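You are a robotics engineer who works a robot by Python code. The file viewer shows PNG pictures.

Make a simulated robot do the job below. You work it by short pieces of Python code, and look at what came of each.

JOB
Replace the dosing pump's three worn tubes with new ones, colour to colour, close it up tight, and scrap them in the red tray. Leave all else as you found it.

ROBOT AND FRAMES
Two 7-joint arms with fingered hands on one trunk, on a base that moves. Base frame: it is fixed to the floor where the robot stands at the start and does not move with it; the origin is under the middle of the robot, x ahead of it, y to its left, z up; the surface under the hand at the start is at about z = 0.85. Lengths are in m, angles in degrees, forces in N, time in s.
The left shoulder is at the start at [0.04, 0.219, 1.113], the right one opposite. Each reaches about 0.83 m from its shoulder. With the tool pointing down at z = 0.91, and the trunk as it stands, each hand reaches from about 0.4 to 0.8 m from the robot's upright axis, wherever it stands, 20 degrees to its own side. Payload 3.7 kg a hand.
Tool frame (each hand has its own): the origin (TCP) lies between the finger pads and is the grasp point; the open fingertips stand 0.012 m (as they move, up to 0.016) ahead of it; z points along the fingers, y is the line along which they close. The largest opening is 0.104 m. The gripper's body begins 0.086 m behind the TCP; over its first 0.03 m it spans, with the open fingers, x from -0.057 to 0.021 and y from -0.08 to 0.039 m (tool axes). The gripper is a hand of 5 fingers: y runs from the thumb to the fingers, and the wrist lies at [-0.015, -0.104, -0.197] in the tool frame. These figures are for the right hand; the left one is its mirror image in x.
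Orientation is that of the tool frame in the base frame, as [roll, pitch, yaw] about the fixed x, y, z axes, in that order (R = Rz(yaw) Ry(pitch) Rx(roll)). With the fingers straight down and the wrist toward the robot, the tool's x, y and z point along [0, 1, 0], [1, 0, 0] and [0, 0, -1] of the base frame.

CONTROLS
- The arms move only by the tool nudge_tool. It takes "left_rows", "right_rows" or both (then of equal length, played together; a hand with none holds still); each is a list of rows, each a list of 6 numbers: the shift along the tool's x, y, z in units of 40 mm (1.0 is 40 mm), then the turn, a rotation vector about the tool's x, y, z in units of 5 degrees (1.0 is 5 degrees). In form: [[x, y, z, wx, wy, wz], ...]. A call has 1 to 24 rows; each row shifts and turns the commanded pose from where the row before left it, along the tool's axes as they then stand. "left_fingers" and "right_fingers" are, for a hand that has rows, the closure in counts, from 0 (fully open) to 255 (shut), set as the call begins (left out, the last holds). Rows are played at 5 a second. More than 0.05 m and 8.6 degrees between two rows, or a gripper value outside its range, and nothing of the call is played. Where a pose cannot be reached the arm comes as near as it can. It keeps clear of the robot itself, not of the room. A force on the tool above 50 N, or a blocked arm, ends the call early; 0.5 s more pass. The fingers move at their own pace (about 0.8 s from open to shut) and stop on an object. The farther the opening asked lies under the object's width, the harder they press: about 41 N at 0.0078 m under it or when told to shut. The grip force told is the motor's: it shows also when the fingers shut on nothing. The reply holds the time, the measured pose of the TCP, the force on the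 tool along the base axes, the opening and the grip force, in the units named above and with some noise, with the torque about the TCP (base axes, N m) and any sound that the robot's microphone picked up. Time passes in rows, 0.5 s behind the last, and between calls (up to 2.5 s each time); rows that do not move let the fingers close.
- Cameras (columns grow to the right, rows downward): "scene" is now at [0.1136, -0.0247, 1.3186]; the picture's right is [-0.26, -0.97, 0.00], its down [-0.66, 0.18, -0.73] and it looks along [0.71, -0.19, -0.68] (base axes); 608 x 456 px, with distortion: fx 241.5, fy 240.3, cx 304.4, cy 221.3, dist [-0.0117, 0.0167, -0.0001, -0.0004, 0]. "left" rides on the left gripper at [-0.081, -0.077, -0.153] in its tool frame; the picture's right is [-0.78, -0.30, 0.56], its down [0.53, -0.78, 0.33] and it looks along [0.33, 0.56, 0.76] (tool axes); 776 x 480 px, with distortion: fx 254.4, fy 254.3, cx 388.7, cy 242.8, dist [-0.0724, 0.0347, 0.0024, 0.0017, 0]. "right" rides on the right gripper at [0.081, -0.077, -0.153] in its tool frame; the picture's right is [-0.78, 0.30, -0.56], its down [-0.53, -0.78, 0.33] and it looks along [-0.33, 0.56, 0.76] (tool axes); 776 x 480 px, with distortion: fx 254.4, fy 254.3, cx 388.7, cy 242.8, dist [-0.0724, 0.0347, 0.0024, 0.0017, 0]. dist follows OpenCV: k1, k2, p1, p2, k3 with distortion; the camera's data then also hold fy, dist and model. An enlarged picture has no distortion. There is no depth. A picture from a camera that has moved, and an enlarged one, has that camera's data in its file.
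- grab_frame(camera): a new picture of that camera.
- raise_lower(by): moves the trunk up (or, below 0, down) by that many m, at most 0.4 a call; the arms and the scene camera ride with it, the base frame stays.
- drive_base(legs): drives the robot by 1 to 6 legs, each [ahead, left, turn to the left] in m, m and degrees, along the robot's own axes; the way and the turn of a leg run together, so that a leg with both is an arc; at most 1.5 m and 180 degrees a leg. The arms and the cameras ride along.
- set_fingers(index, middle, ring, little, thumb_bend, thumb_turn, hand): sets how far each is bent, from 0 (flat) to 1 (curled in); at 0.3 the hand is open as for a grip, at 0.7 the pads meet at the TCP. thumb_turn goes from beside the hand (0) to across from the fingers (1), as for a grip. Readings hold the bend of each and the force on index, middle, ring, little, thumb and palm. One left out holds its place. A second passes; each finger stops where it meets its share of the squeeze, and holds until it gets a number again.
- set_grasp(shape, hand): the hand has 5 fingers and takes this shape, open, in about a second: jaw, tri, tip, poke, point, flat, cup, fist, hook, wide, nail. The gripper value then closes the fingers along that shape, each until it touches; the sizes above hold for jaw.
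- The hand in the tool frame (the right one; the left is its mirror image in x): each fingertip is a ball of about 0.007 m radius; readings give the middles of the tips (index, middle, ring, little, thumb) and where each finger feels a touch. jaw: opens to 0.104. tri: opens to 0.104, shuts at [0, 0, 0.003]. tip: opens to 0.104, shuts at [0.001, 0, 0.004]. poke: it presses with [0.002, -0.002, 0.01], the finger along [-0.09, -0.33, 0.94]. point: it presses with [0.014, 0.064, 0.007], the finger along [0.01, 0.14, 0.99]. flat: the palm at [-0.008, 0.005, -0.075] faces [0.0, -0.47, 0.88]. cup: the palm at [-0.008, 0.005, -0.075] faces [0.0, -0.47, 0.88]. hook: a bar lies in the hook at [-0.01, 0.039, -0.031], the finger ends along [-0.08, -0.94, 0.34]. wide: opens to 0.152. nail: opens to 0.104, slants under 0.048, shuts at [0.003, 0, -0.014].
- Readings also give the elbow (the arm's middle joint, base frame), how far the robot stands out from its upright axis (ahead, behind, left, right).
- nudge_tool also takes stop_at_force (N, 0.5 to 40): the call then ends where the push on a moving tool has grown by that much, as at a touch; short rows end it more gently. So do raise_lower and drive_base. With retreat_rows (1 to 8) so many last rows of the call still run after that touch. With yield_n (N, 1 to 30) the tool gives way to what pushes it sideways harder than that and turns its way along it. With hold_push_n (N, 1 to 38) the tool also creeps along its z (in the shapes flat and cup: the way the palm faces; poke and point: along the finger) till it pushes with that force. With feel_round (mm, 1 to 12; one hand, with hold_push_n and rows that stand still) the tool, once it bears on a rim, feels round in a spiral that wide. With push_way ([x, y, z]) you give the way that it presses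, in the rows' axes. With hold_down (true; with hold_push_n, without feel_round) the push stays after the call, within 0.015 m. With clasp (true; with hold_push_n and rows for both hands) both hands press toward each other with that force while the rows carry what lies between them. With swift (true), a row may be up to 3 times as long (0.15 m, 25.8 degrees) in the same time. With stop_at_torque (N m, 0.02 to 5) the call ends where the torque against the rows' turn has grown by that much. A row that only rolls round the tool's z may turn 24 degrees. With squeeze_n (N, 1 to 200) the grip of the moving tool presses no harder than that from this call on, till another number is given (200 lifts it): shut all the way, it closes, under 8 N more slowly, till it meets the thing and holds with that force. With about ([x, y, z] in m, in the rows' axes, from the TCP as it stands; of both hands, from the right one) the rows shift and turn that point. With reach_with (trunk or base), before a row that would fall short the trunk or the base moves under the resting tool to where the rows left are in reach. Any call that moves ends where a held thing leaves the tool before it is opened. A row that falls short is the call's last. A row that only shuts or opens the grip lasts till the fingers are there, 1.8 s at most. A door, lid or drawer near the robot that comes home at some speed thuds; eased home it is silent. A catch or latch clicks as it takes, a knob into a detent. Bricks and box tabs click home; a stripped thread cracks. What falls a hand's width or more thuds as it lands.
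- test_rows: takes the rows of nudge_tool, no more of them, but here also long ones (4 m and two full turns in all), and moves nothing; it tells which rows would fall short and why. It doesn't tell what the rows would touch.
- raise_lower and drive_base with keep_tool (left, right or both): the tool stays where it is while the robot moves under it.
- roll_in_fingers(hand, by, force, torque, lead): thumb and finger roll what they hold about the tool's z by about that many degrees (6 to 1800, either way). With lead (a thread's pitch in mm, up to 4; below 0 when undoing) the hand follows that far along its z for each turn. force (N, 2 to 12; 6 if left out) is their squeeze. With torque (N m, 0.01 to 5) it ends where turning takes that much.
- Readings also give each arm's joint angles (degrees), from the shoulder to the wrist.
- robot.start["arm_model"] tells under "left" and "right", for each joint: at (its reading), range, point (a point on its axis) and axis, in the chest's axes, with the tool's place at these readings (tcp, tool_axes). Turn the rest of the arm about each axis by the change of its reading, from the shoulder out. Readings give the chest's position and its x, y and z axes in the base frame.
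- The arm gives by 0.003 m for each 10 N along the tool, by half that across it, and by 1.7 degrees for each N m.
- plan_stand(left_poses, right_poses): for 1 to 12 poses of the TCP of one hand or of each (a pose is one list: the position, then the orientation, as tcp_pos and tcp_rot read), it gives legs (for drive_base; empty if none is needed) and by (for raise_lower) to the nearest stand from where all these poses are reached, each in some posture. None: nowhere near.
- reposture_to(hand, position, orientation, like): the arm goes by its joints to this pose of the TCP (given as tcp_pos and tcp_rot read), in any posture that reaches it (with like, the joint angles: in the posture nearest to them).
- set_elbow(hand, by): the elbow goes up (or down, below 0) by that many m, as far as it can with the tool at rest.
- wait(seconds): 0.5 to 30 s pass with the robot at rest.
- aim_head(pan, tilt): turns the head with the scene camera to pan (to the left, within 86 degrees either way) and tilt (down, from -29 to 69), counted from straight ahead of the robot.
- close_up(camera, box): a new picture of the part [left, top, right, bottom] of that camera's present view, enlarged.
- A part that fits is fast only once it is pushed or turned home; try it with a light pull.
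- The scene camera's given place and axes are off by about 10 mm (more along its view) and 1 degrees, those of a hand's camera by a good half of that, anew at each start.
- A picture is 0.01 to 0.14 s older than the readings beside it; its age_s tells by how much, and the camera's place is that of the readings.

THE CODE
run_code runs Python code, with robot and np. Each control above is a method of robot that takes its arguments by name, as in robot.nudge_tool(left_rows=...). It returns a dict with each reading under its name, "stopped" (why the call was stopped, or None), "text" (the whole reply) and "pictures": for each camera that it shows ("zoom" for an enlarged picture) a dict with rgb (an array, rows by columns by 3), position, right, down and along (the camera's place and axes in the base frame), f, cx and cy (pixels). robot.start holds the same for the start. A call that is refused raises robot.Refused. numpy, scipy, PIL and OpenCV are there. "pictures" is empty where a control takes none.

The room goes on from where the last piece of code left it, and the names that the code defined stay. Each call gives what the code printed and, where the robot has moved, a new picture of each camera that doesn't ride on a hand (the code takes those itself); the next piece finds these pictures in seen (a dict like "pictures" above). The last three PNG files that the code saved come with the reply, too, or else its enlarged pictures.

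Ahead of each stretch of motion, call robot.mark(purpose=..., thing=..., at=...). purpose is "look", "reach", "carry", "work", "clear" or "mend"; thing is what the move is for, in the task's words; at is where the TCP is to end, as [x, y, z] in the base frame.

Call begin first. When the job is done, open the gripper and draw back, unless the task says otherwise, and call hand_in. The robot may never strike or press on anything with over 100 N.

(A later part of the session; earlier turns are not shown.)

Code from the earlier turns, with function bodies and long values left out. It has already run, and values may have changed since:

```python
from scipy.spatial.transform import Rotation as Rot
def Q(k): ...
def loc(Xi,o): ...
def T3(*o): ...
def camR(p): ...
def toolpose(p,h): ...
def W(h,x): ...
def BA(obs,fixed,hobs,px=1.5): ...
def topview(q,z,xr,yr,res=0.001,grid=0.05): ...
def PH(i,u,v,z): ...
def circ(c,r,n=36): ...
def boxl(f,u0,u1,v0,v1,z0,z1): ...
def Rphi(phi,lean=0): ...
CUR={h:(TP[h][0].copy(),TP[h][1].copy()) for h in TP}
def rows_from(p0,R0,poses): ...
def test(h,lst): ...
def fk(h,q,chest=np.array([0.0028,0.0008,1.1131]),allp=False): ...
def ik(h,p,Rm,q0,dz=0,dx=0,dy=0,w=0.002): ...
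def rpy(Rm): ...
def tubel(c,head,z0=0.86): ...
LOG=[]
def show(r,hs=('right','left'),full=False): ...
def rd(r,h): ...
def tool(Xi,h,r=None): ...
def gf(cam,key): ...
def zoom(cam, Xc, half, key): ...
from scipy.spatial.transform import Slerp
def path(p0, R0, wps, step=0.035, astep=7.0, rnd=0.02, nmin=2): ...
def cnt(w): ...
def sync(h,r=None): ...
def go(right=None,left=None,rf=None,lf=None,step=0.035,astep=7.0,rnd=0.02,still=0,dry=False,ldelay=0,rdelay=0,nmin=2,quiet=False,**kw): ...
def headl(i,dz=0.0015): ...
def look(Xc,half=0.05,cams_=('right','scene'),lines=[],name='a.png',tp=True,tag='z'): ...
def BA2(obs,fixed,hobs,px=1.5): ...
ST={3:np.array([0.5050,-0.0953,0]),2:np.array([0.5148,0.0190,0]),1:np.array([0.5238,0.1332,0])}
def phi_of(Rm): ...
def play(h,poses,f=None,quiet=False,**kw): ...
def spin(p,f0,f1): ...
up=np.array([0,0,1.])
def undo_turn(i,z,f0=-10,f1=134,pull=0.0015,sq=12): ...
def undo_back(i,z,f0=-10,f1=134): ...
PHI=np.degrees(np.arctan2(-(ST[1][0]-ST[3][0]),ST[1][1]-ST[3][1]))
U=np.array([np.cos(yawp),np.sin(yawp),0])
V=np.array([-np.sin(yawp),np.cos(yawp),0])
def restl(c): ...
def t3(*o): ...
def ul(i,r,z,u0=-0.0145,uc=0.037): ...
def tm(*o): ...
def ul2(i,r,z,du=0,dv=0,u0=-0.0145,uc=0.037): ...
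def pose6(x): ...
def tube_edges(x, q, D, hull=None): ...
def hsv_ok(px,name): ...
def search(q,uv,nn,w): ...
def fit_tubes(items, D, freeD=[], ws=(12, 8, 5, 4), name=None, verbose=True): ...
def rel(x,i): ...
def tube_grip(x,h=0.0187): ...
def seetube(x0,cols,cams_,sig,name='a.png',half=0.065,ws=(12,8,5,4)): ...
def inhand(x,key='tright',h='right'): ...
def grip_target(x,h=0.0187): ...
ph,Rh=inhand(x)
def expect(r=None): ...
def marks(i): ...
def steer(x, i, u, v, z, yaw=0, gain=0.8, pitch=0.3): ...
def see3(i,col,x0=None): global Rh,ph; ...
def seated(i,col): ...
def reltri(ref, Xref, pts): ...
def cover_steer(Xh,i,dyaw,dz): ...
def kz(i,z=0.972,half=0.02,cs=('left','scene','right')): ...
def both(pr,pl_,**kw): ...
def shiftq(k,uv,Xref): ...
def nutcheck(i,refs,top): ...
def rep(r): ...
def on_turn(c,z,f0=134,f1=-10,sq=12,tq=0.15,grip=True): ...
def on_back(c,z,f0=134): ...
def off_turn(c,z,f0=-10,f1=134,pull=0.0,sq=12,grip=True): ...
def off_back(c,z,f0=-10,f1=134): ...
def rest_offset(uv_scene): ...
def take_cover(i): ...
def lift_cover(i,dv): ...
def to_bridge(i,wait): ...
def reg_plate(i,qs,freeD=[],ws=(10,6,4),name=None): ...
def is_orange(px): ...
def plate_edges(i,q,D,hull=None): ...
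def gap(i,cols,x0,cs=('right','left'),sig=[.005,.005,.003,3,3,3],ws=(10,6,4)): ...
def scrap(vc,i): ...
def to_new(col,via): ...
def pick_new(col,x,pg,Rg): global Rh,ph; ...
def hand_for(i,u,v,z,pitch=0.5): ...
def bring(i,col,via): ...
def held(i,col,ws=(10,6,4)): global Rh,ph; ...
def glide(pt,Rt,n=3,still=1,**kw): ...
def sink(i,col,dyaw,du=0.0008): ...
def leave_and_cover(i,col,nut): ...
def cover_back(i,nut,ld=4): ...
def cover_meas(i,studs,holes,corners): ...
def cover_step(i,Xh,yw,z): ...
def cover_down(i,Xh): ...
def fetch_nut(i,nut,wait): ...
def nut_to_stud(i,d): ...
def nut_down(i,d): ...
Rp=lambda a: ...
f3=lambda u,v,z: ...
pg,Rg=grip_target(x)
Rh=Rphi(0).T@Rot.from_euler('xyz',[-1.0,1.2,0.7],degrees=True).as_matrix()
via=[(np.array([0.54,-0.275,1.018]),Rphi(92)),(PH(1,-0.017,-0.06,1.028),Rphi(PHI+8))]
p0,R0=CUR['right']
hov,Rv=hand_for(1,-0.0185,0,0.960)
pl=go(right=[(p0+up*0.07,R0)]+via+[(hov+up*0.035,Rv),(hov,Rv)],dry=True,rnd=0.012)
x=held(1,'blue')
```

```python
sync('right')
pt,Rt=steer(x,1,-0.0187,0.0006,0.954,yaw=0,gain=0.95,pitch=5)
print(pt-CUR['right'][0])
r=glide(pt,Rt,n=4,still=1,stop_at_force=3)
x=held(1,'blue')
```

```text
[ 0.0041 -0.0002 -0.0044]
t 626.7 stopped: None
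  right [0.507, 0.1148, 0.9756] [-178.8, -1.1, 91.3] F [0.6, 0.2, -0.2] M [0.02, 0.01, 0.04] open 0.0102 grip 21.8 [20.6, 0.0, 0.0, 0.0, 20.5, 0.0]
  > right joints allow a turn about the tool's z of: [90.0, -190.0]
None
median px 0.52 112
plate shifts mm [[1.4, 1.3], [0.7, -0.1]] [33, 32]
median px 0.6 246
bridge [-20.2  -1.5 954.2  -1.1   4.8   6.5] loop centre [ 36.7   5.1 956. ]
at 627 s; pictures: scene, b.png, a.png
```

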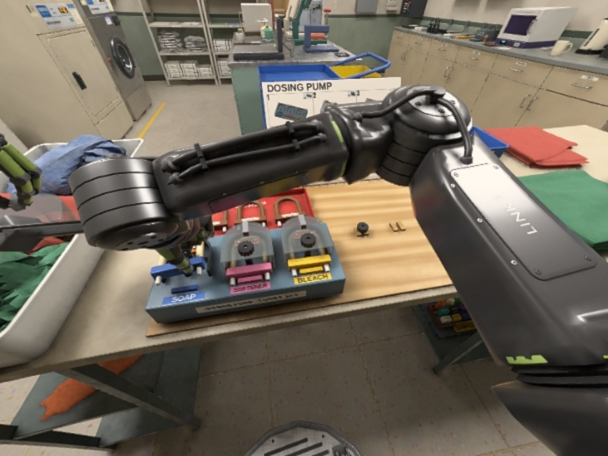

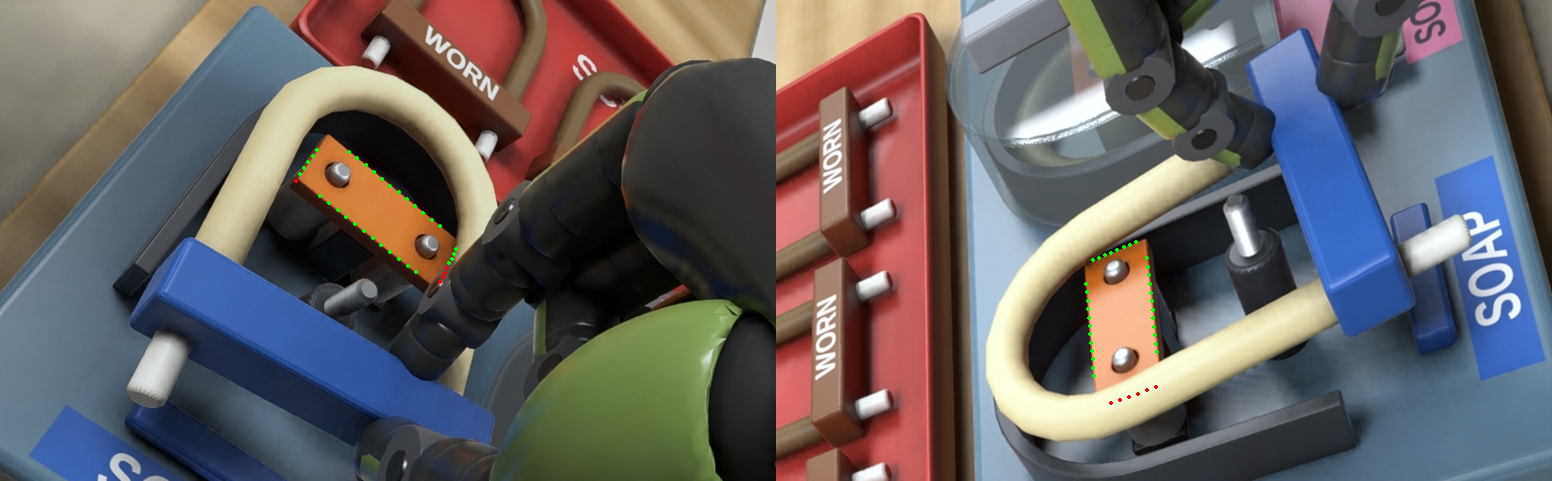

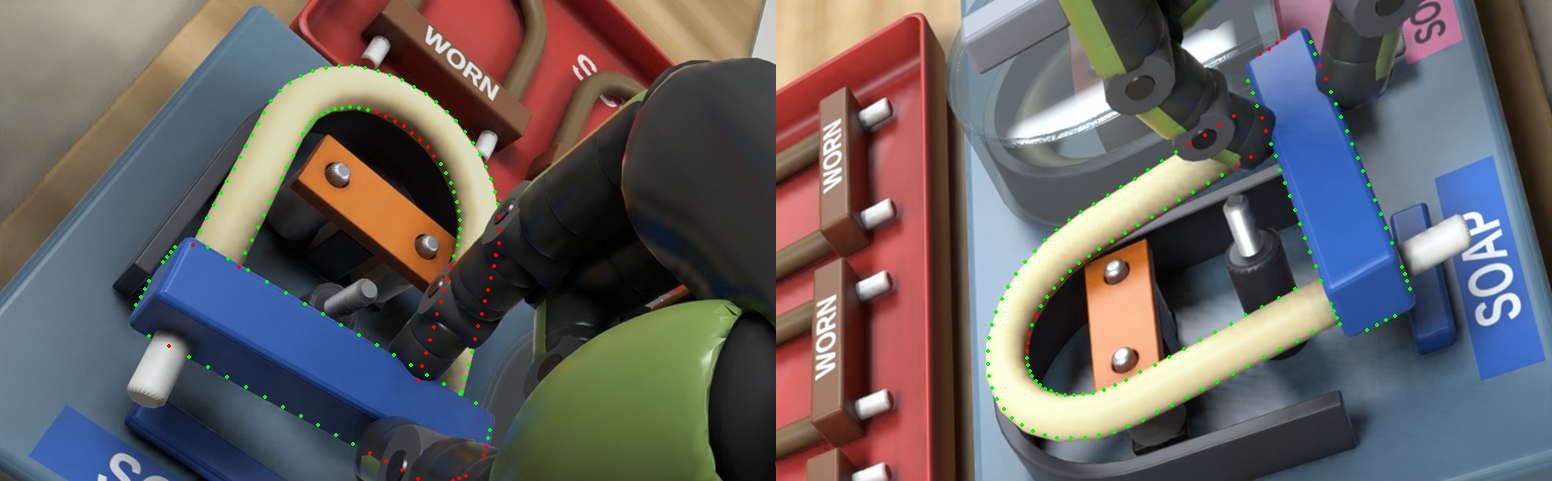

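```python
x=held(1,'blue')
print(Rot.from_matrix(Rphi(0)@Rh).as_euler('xyz',degrees=True),ph, LOG[-1]['right_fingertips'])
```

```text
median px 0.52 112
plate shifts mm [[1.4, 1.3], [0.7, -0.2]] [33, 32]
median px 0.64 245
bridge [-20.2  -1.5 954.2  -1.1   4.7   6.5] loop centre [ 36.7   5.1 956. ]
[-1.368   4.3111  0.4424] [ 0.0185 -0.0018  0.0192] [[0.0006, 0.0115, 0.004], [-0.0067, -0.002, -0.0592], [-0.0243, -0.0041, -0.0664], [-0.0364, -0.0043, -0.0719], [0.0004, -0.0134, 0.0014]]
at 627 s; pictures: b.png, a.png
```

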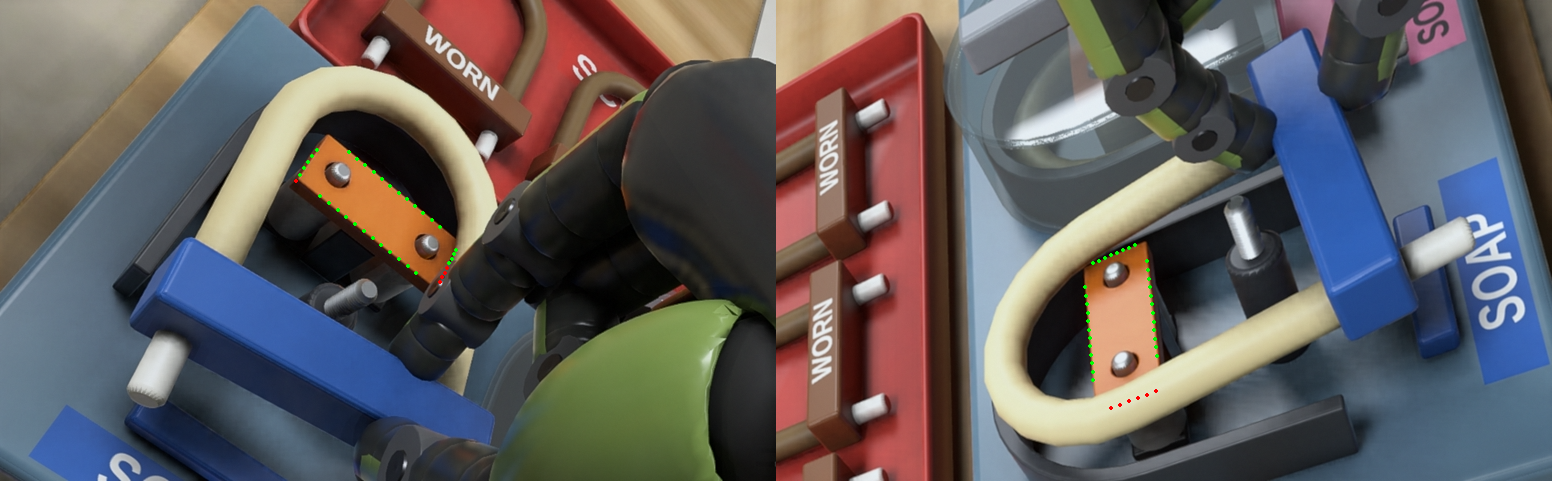

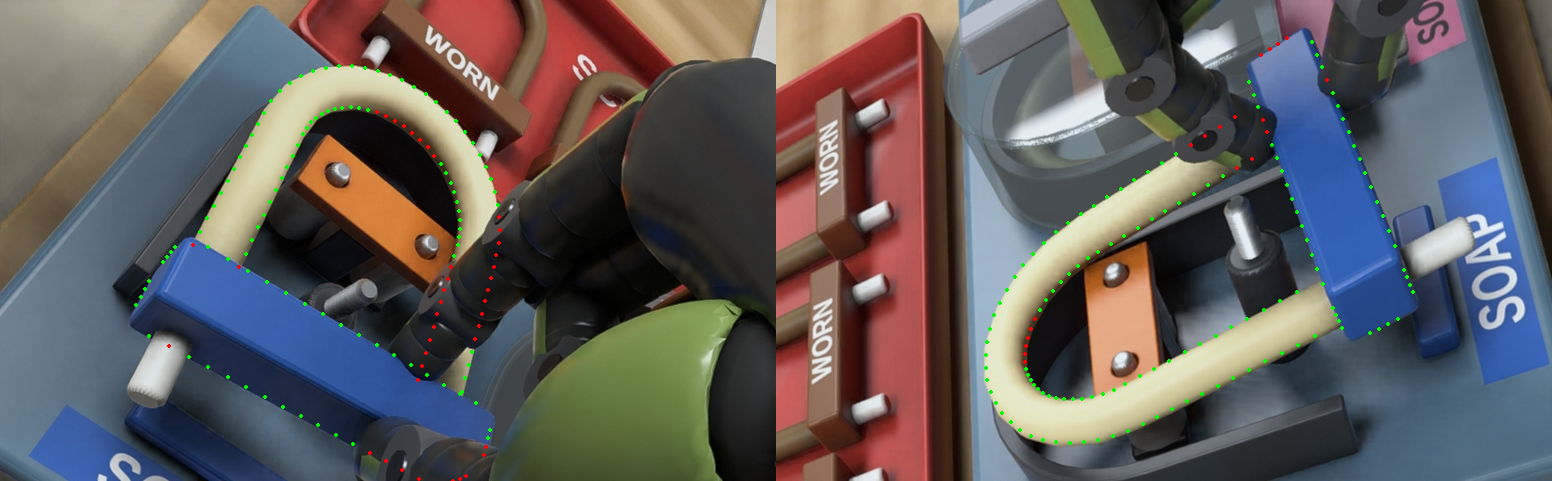

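```python
def ease(pt,Rt,n=6,still=1,**kw):
    p0,R0=CUR['right'];sl=Slerp([0,1],Rot.from_matrix([R0,Rt]));ps=[]
    for k in range(1,n+1):
        t=0.5-0.5*np.cos(np.pi*k/n);ps.append((p0+(pt-p0)*t,sl(min(1,t)).as_matrix()))
    return play('right',ps+[ps[-1]]*still,**kw)
pt,Rt=steer(x,1,-0.0187,0.0004,0.9535,yaw=0,gain=0.8,pitch=5)
print(pt-CUR['right'][0])
r=ease(pt,Rt,n=7,stop_at_force=3)
x=held(1,'blue');print(Rot.from_matrix(Rphi(0)@Rh).as_euler('xyz',degrees=True))
```

```text
[-0.      0.0012 -0.0011]
t 628.8 stopped: None
  right [0.5052, 0.1152, 0.9743] [-178.9, -1.9, 85.9] F [0.0, 0.2, -0.1] M [0.01, -0.01, -0.01] open 0.0102 grip 22.2 [20.3, 0.0, 0.1, 0.1, 20.2, 0.1]
  > right joints allow a turn about the tool's z of: [90.0, -200.0]
median px 0.5 113
plate shifts mm [[0.4, 1.2], [0.7, 0.2]] [33, 32]
median px 0.84 244
bridge [-19.3  -0.4 952.3  -0.3   4.6   2.7] loop centre [ 37.9   2.3 954.2]
[-1.2616  4.1335  1.7988]
at 629 s; pictures: scene, b.png, a.png
```

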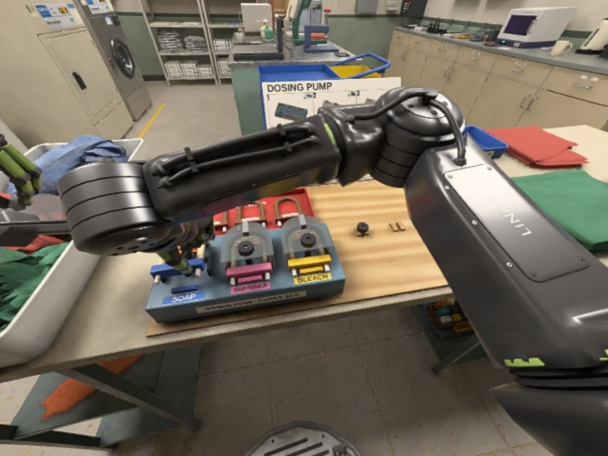

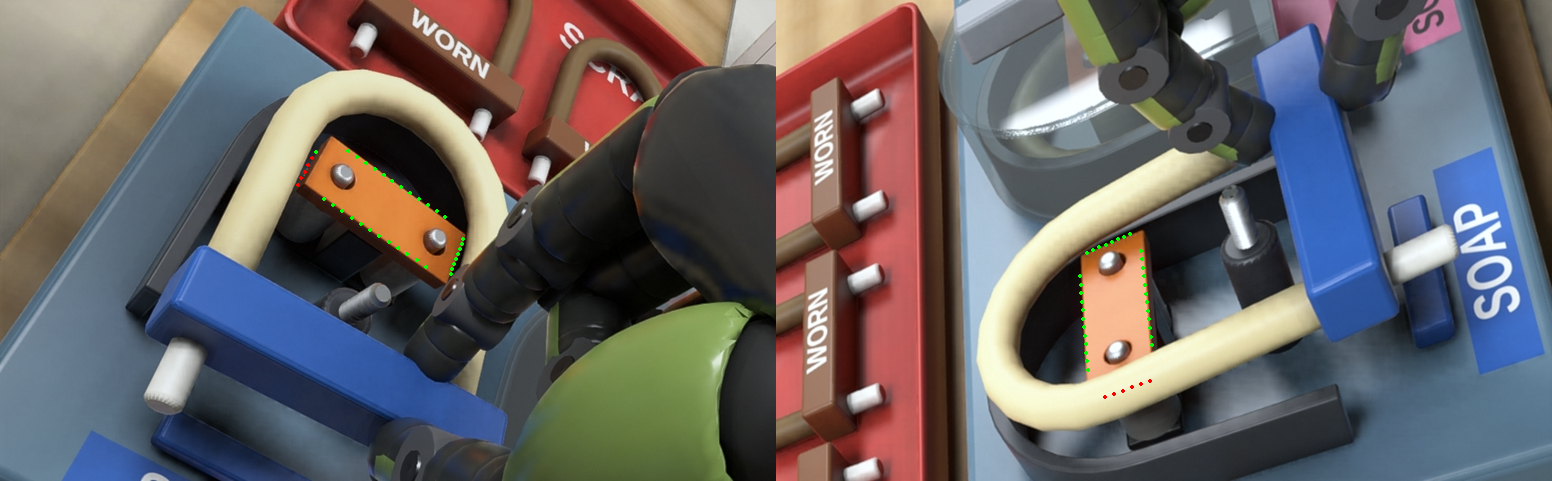

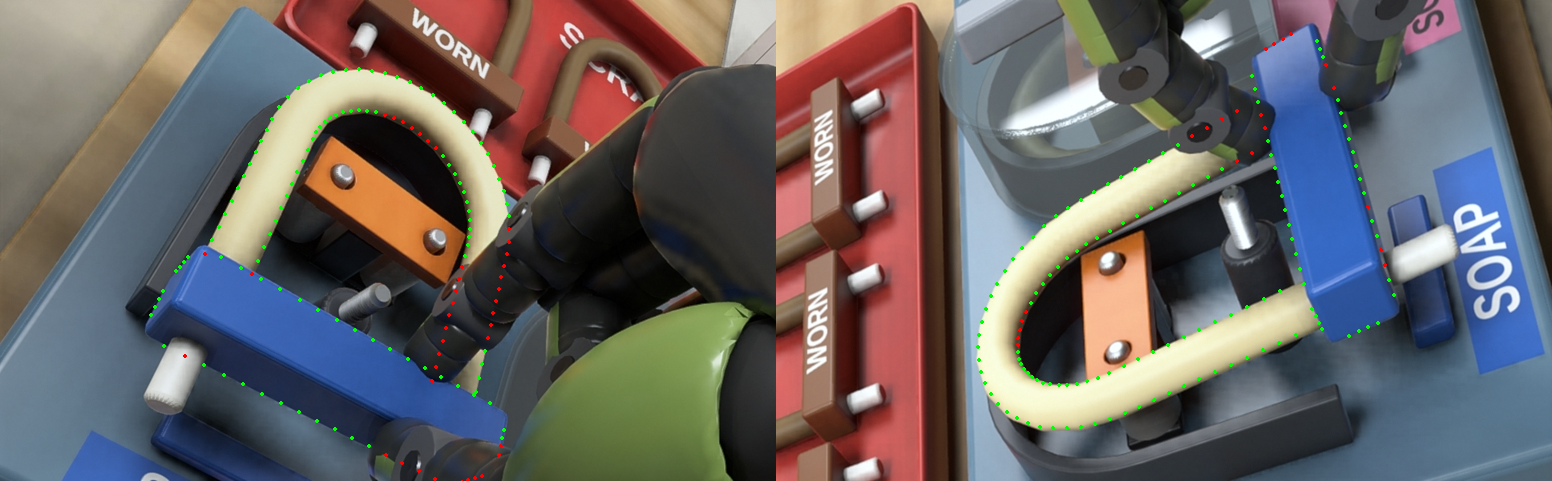

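```python
pt,Rt=steer(x,1,-0.0187,0.0004,0.9515,yaw=0,gain=0.9,pitch=5)
p0,R0=CUR['right'];print(pt-p0);sl=Slerp([0,1],Rot.from_matrix([R0,Rt]))
ps=[(p0+(pt-p0)*t,sl(t).as_matrix()) for t in (0.15,0.5,0.85,1.0)]+[(pt-up*z,Rt) for z in (0.0015,0.0035,0.006,0.0085,0.011,0.012,0.012)]
r=play('right',ps,stop_at_force=3)
x=held(1,'blue');print(Rot.from_matrix(Rphi(0)@Rh).as_euler('xyz',degrees=True))
```

```text
[-0.      0.0007 -0.0009]
t 631.3 stopped: None
  right [0.5063, 0.1169, 0.9618] [-178.3, -2.2, 83.7] F [-1.3, 0.3, -0.5] M [0.02, -0.01, -0.01] open 0.0102 grip 21.9 [19.8, 0.1, 0.0, 0.0, 20.3, 0.0]
  > right joints allow a turn about the tool's z of: [90.0, -210.0]
median px 0.47 107
plate shifts mm [[0.5, -0.5], [0.6, 0.7]] [37, 38]
median px 0.92 219
bridge [-17.7   1.3 940.    0.8   4.1  -1.3] loop centre [ 39.6  -0.1 942.3]
[-0.4693  2.9919  0.0705]
at 631 s; pictures: scene, b.png, a.png
```

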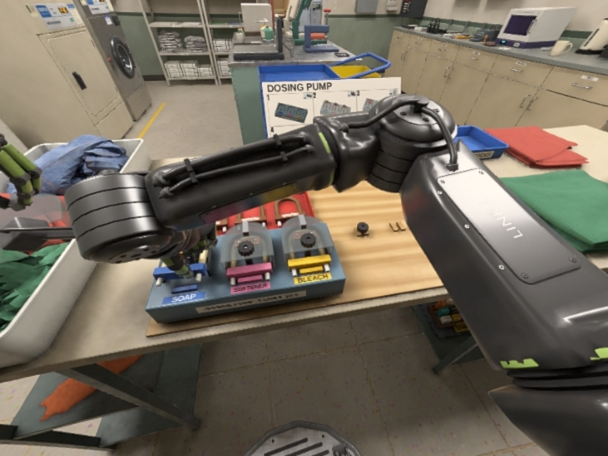

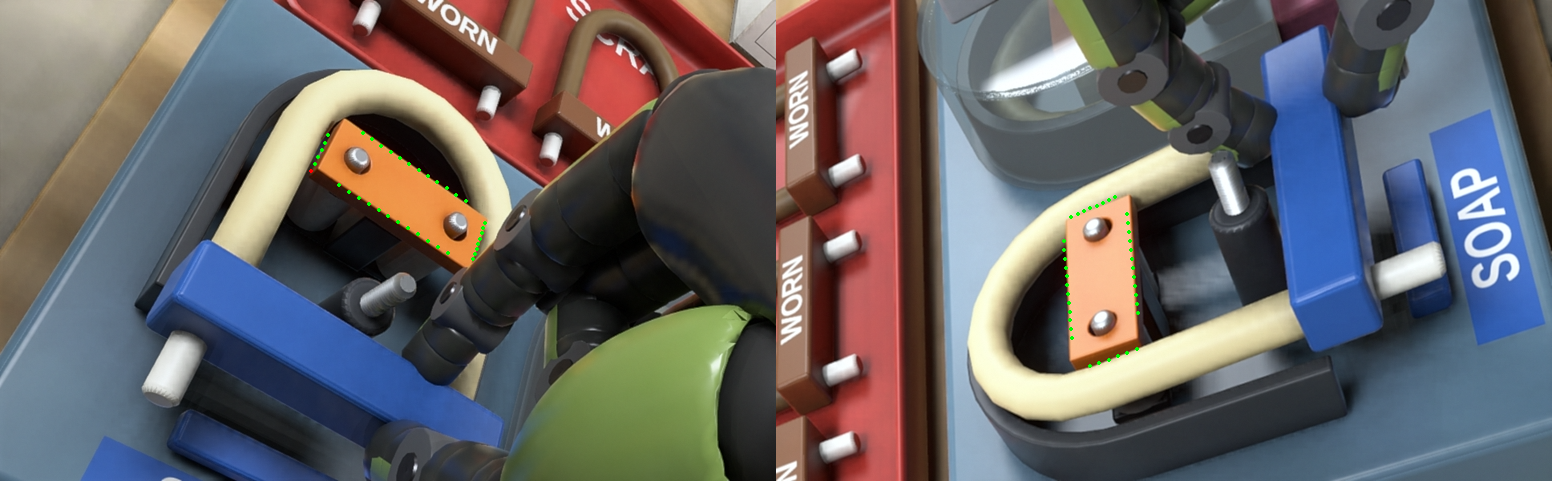

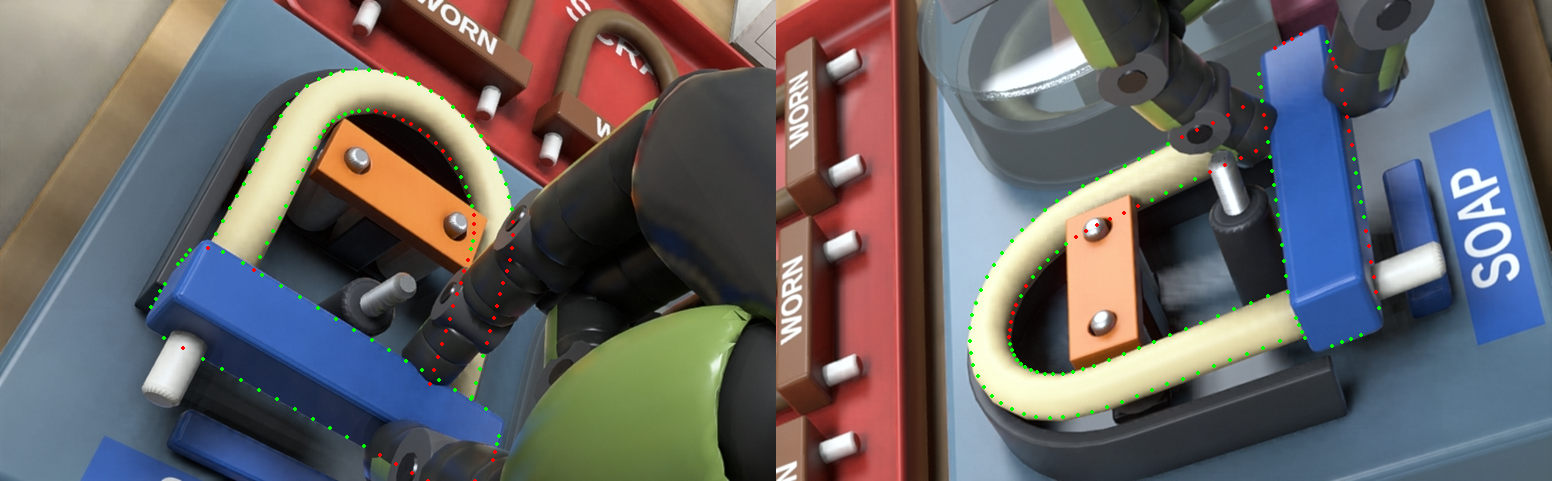

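```python
wp=[(-0.0195,0.9390,4.0),(-0.0212,0.9380,4.0),(-0.0214,0.9365,3.8),(-0.0214,0.9340,3.3),(-0.0214,0.9315,2.8),(-0.0214,0.929,2.3)]
ps=[steer(x,1,u,0.0008,z,yaw=-0.3,gain=0.9,pitch=pt_) for u,z,pt_ in wp]
r=play('right',ps+[ps[-1]],stop_at_force=3.5)
x=held(1,'blue');print(Rot.from_matrix(Rphi(0)@Rh).as_euler('xyz',degrees=True))
```

```text
t 632.9 stopped: None
  right [0.5018, 0.1173, 0.9522] [-179.8, -1.3, 84.5] F [-0.7, -1.1, 1.1] M [0.03, -0.02, -0.03] open 0.0103 grip 21.7 [19.9, 0.0, 0.0, 0.0, 19.7, 0.0]
  > right joints allow a turn about the tool's z of: [90.0, -220.0]
median px 0.63 94
plate shifts mm [[-0.1, -0.6], [0.0, 0.4]] [37, 38]
median px 0.75 204
bridge [-20.4   4.2 933.2   6.6   2.9  -3.1] loop centre [ 36.7   0.4 936.7]
[ 6.5362  3.2953 -2.1098]
at 633 s; pictures: scene, b.png, a.png
```

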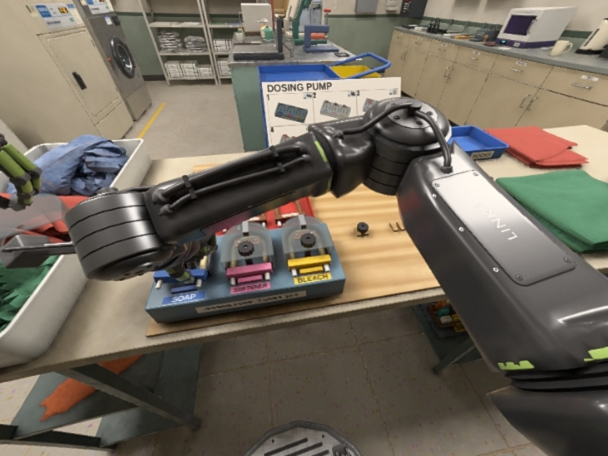

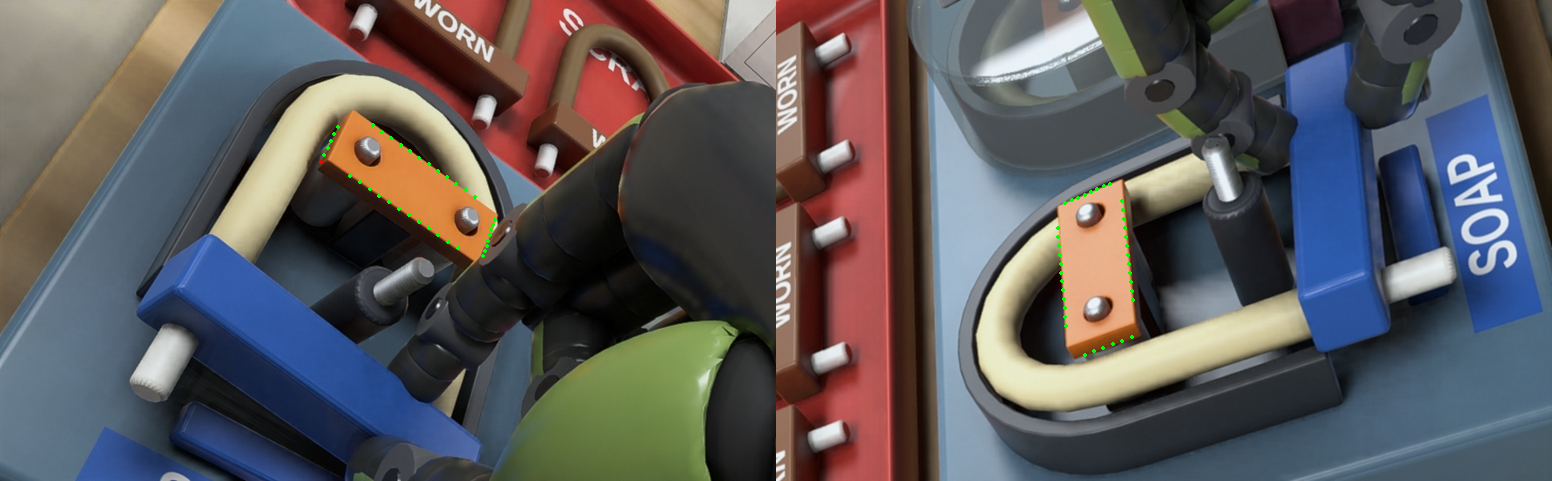

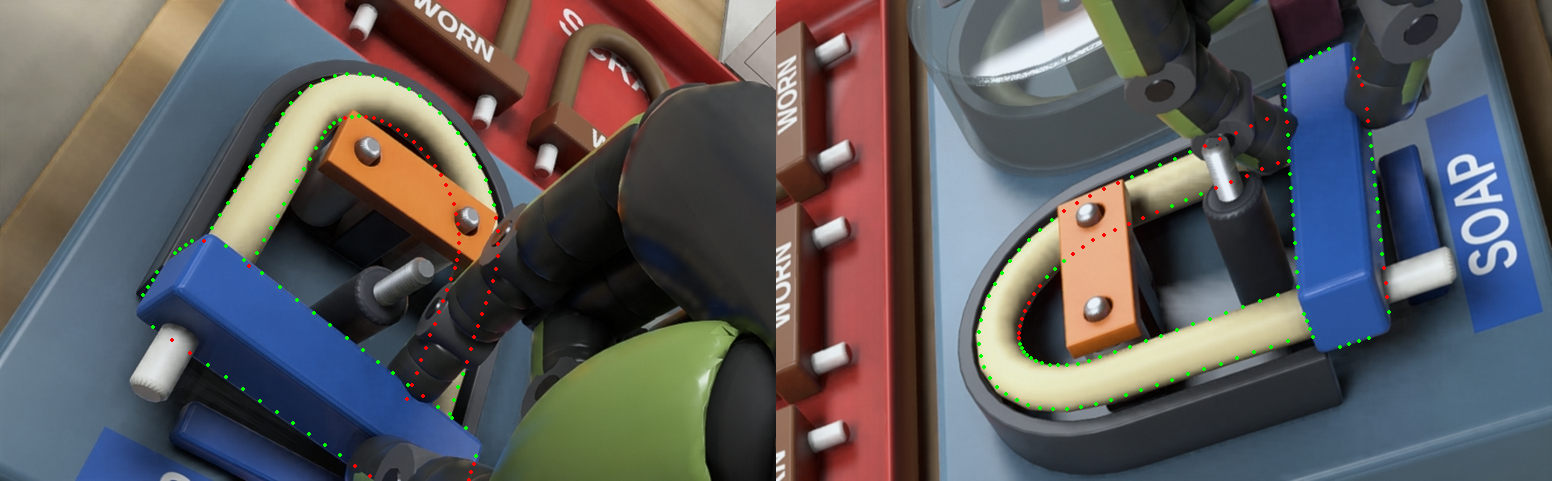

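```python
p0,R0=CUR['right']
Rz=lambda a:Rot.from_euler('z',a,degrees=True).as_matrix()
ps=[(p0-U*0.0006+up*0.0004,Rz(1.5)@R0),(p0-U*0.0012-V*0.0004+up*0.0006,Rz(3.2)@R0),(p0-U*0.0014-V*0.0008+up*0.0004,Rz(3.6)@R0)]
pa,Ra=steer(x,1,-0.0226,0.0012,0.9295,yaw=0.8,gain=0.85,pitch=2.0)
sl=Slerp([0,1],Rot.from_matrix([ps[-1][1],Ra]));pb=ps[-1][0]
ps+=[(pb+(pa-pb)*t,sl(t).as_matrix()) for t in (0.3,0.7,1.0)]+[(pa-up*0.002,Ra)]*2
print([(loc(p,ST[1])*1000).round(1) for p,_ in ps])
r=play('right',ps,stop_at_force=3.5)
x=held(1,'blue');print(Rot.from_matrix(Rphi(0)@Rh).as_euler('xyz',degrees=True))
```

```text
[array([-21.3, -18.5, 950.2]), array([-21.9, -18.9, 950.4]), array([-22.1, -19.3, 950.2]), array([-22.1, -19.4, 949.5]), array([-21.9, -19.5, 948.7]), array([-21.9, -19.6, 948.1]), array([-21.9, -19.6, 946.1]), array([-21.9, -19.6, 946.1])]
t 634.8 stopped: None
  right [0.501, 0.1153, 0.9476] [179.4, 4.1, 88.3] F [-0.5, 1.7, 2.0] M [0.0, 0.02, 0.03] open 0.0103 grip 21.7 [20.1, 0.0, 0.0, 0.0, 20.3, 0.1]
  > right joints allow a turn about the tool's z of: [70.0, -200.0]
median px 0.58 81
plate shifts mm [[-0.4, -0.0], [0.0, 0.5]] [35, 38]
median px 0.68 182
bridge [-22.7  -0.4 925.6  -2.7   1.9   0. ] loop centre [ 34.5  -0.1 930.2]
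[ 2.6217  3.4393 -2.7037]
at 635 s; pictures: scene, b.png, a.png
```

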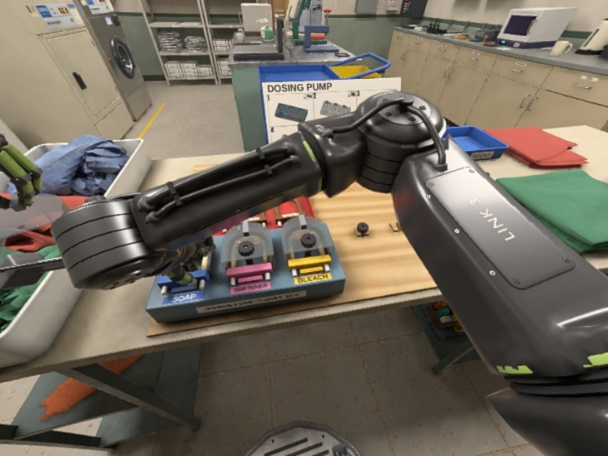

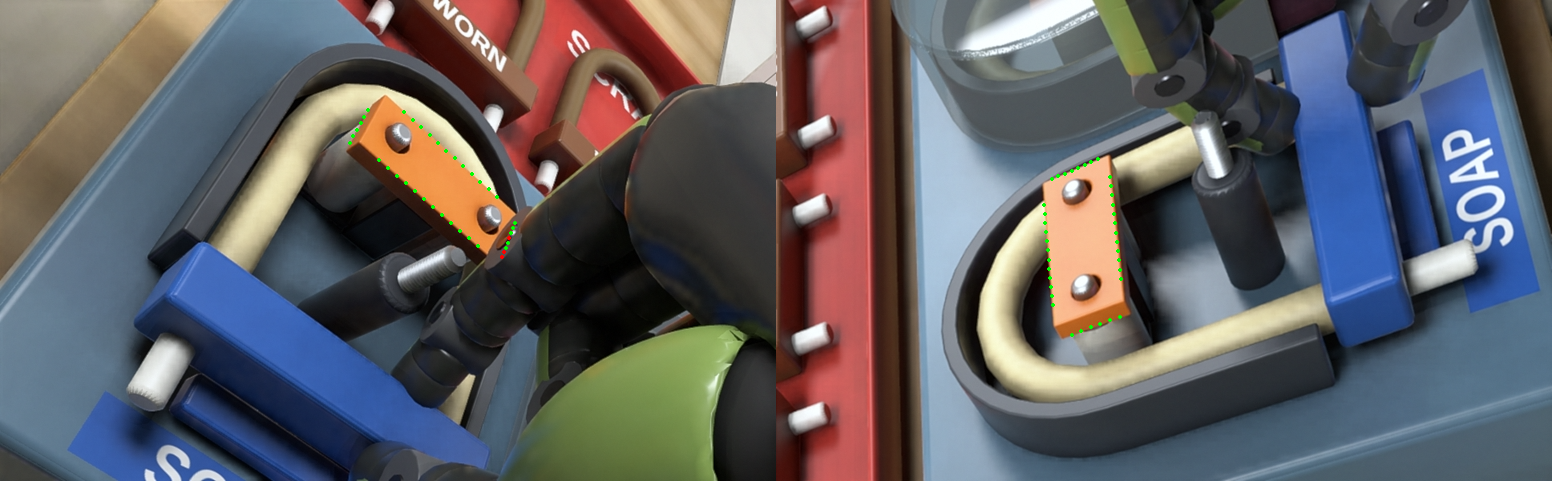

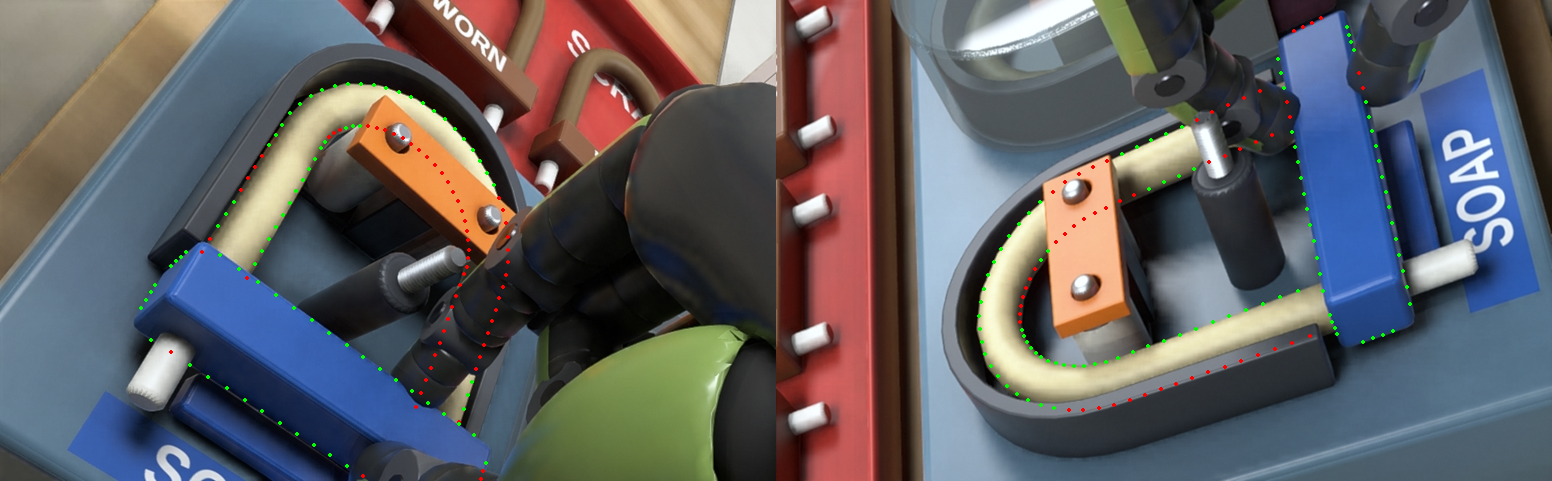

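```python
pa,Ra=steer(x,1,-0.0210,0.0007,0.9250,yaw=0,gain=0.85,pitch=0.6)
p0,R0=CUR['right'];sl=Slerp([0,1],Rot.from_matrix([R0,Ra]))
ps=[(p0+(pa-p0)*t,sl(t).as_matrix()) for t in (0.5,1.0)]+[(pa-up*z,Ra) for z in (0.0015,0.0035,0.0055,0.0075,0.009,0.0105,0.012,0.0135)]
r=play('right',ps,stop_at_force=3.5)
x=held(1,'blue')
```

```text
t 636.3 stopped: stopped in row 5 (right hand): the force on the tool changed by as much as was asked; the commanded pose now lies on the row's line, as far along as the tool got
  right [0.5009, 0.1153, 0.9463] [178.3, 2.2, 88.1] F [-0.4, -0.5, 1.2] M [0.02, 0.03, 0.0] open 0.0103 grip 22.1 [20.3, 0.0, 0.1, 0.0, 21.0, 0.0]
  > right joints allow a turn about the tool's z of: [80.0, -210.0]
  > stopped in row 5 (right hand): the force on the tool changed by as much as was asked; the commanded pose now lies on the row's line, as far along as the tool got
median px 0.44 78
plate shifts mm [[1.2, 1.1], [1.1, -0.1]] [34, 38]
median px 0.69 175
bridge [-21.7  -1.  924.5  -0.4   2.1   2.3] loop centre [ 35.4   1.3 928.8]
at 636 s; pictures: scene, b.png, a.png
```

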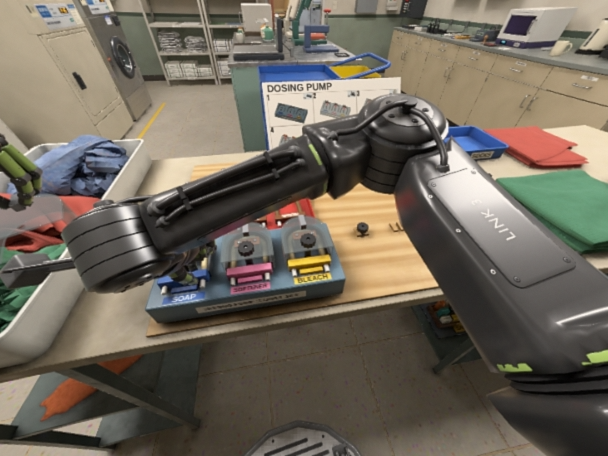

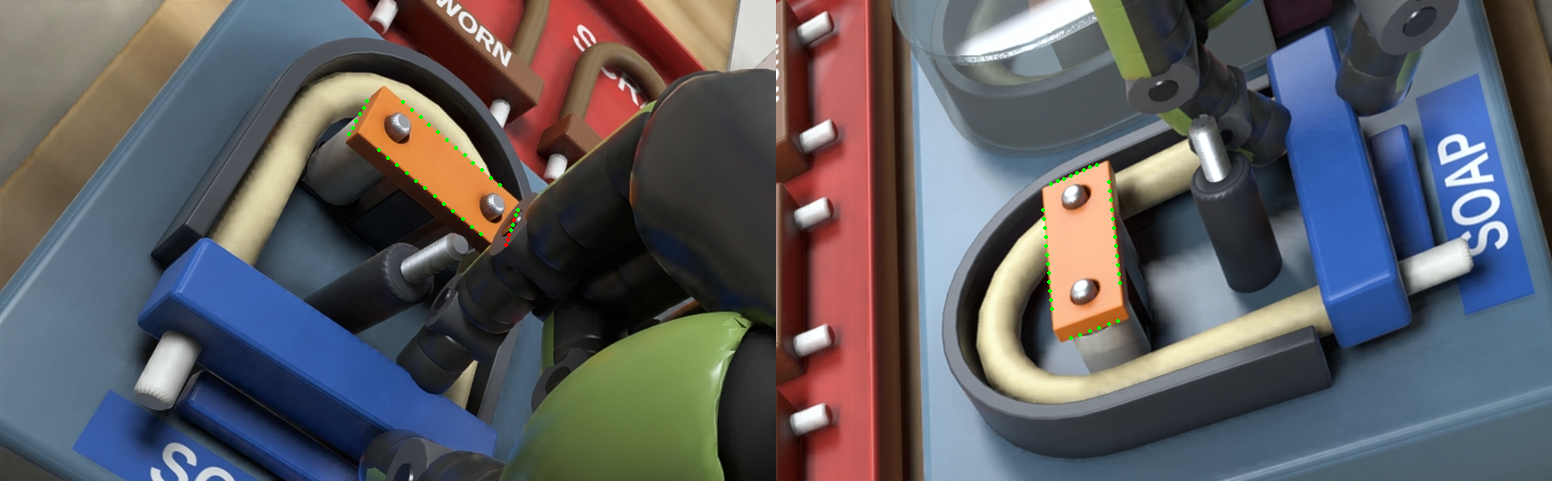

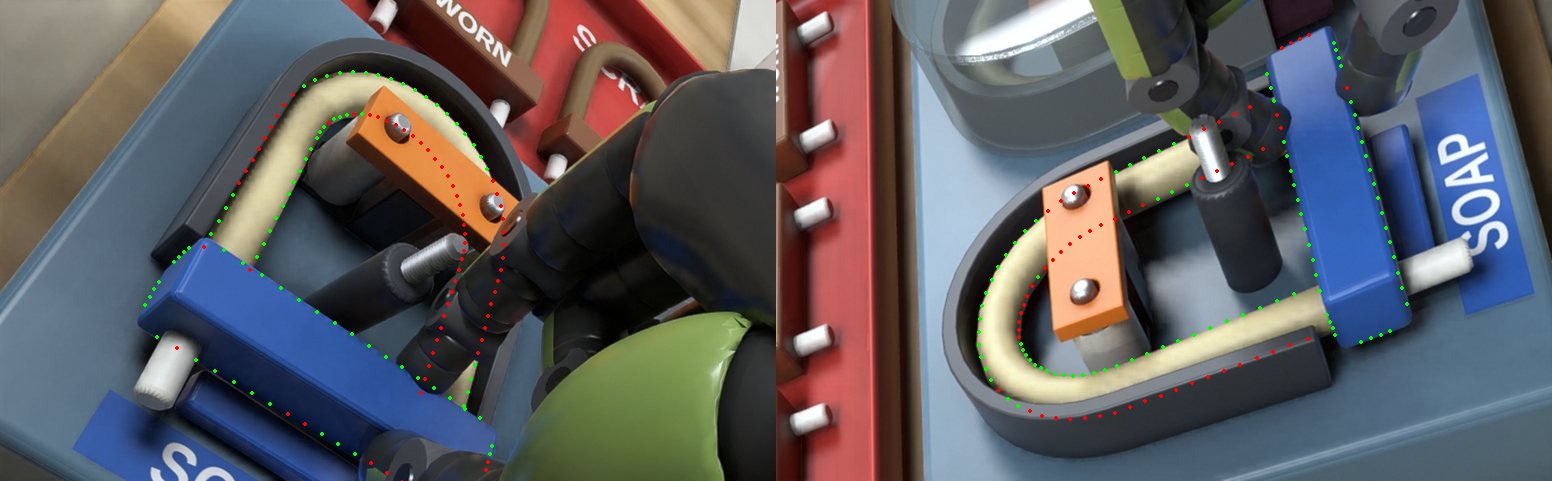

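```python
p0,R0=CUR['right']
d=U*0.0009+V*0.0011
ps=[(p0+up*0.0008+d*0.4,Rz(-1.0)@R0),(p0+up*0.0008+d,Rz(-2.2)@R0),(p0+d*1.15,Rz(-2.4)@R0)]
ps+=[(p0+d*1.15-up*z,Rz(-2.4)@R0) for z in (0.0015,0.003,0.005,0.007,0.0085,0.010,0.0115,0.013)]
r=play('right',ps,stop_at_force=3.5)
x=held(1,'blue')
```

```text
t 638.7 stopped: stopped in row 10 (right hand): the force on the tool changed by as much as was asked; the commanded pose now lies on the row's line, as far along as the tool got
  right [0.5024, 0.1164, 0.9385] [178.2, 1.7, 85.6] F [0.1, -0.9, 1.6] M [0.02, -0.06, -0.07] open 0.0102 grip 21.6 [20.1, 0.1, 0.0, 0.0, 20.2, 0.1]
  > right joints allow a turn about the tool's z of: [80.0, -210.0]
  > stopped in row 10 (right hand): the force on the tool changed by as much as was asked; the commanded pose now lies on the row's line, as far along as the tool got
median px 0.48 71
plate shifts mm [[1.1, 0.3], [1.3, -0.1]] [33, 38]
median px 0.9 157
bridge [-20.1   0.8 917.3  -0.4   0.5   0.1] loop centre [ 36.9   1.  923.3]
at 639 s; pictures: scene, b.png, a.png
```

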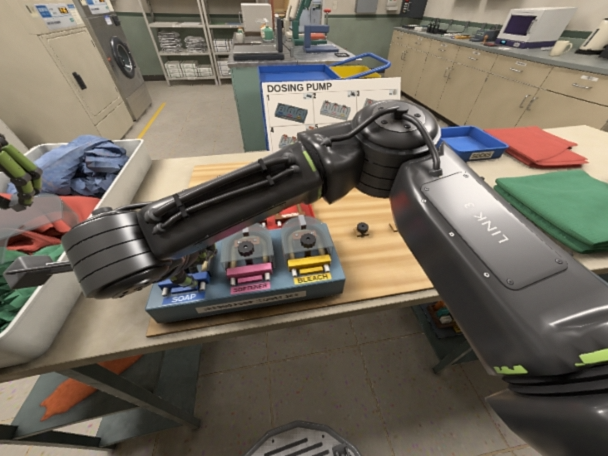

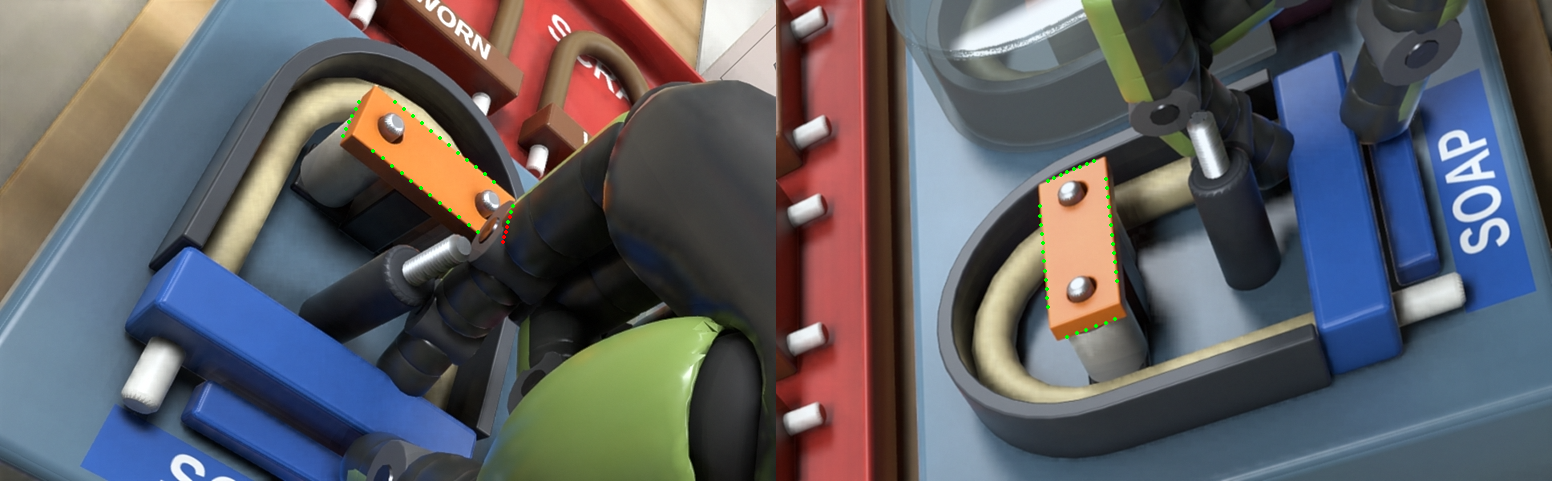

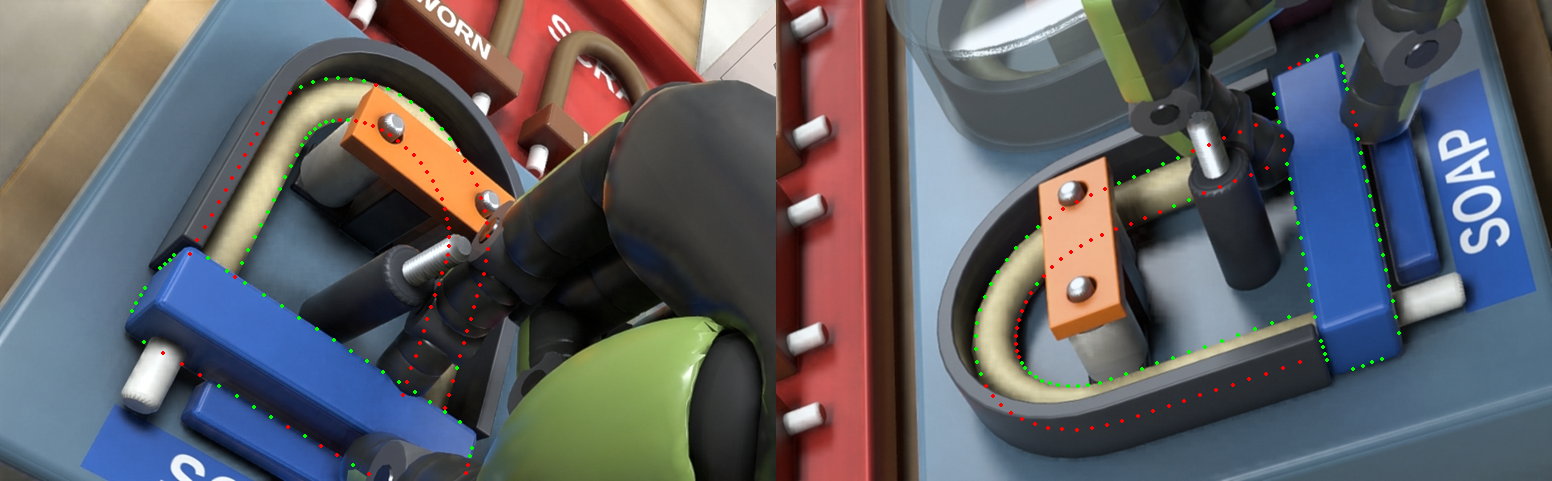

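```python
x=leave_and_cover(1,'blue',None)
x=gap(1,('cream','blue'),x)
```

```text
t 639.5 stopped: None
  right [0.5026, 0.1166, 0.9382] [178.2, 1.6, 85.8] F [-1.5, -1.7, 5.4] M [-0.01, 0.01, 0.0] open 0.0102 grip 22.0 [19.8, 0.0, 0.0, 0.0, 21.6, 0.1]
  > right joints allow a turn about the tool's z of: [80.0, -210.0]
t 641.2 stopped: None
  right [0.5011, 0.0943, 1.0043] [178.3, 1.6, 85.8] F [0.2, -0.2, -0.2] M [-0.02, 0.0, 0.0] open 0.0261 grip 0.0 [0.0, 0.1, 0.1, 0.1, 0.0, 0.0]
  > right joints allow a turn about the tool's z of: [90.0, -210.0]
median px 0.94 248
seated [-18.7   1.7 917.   -0.7   0.6  -0.2]
plate shifts mm [[1.0, 1.3], [1.5, -0.3]] [37, 38]
median px 0.74 171
bridge [-20.    1.3 917.5  -0.2   0.3   0. ] loop centre [ 37.    1.4 923.6]
at 641 s; pictures: scene, b.png, a.png
```

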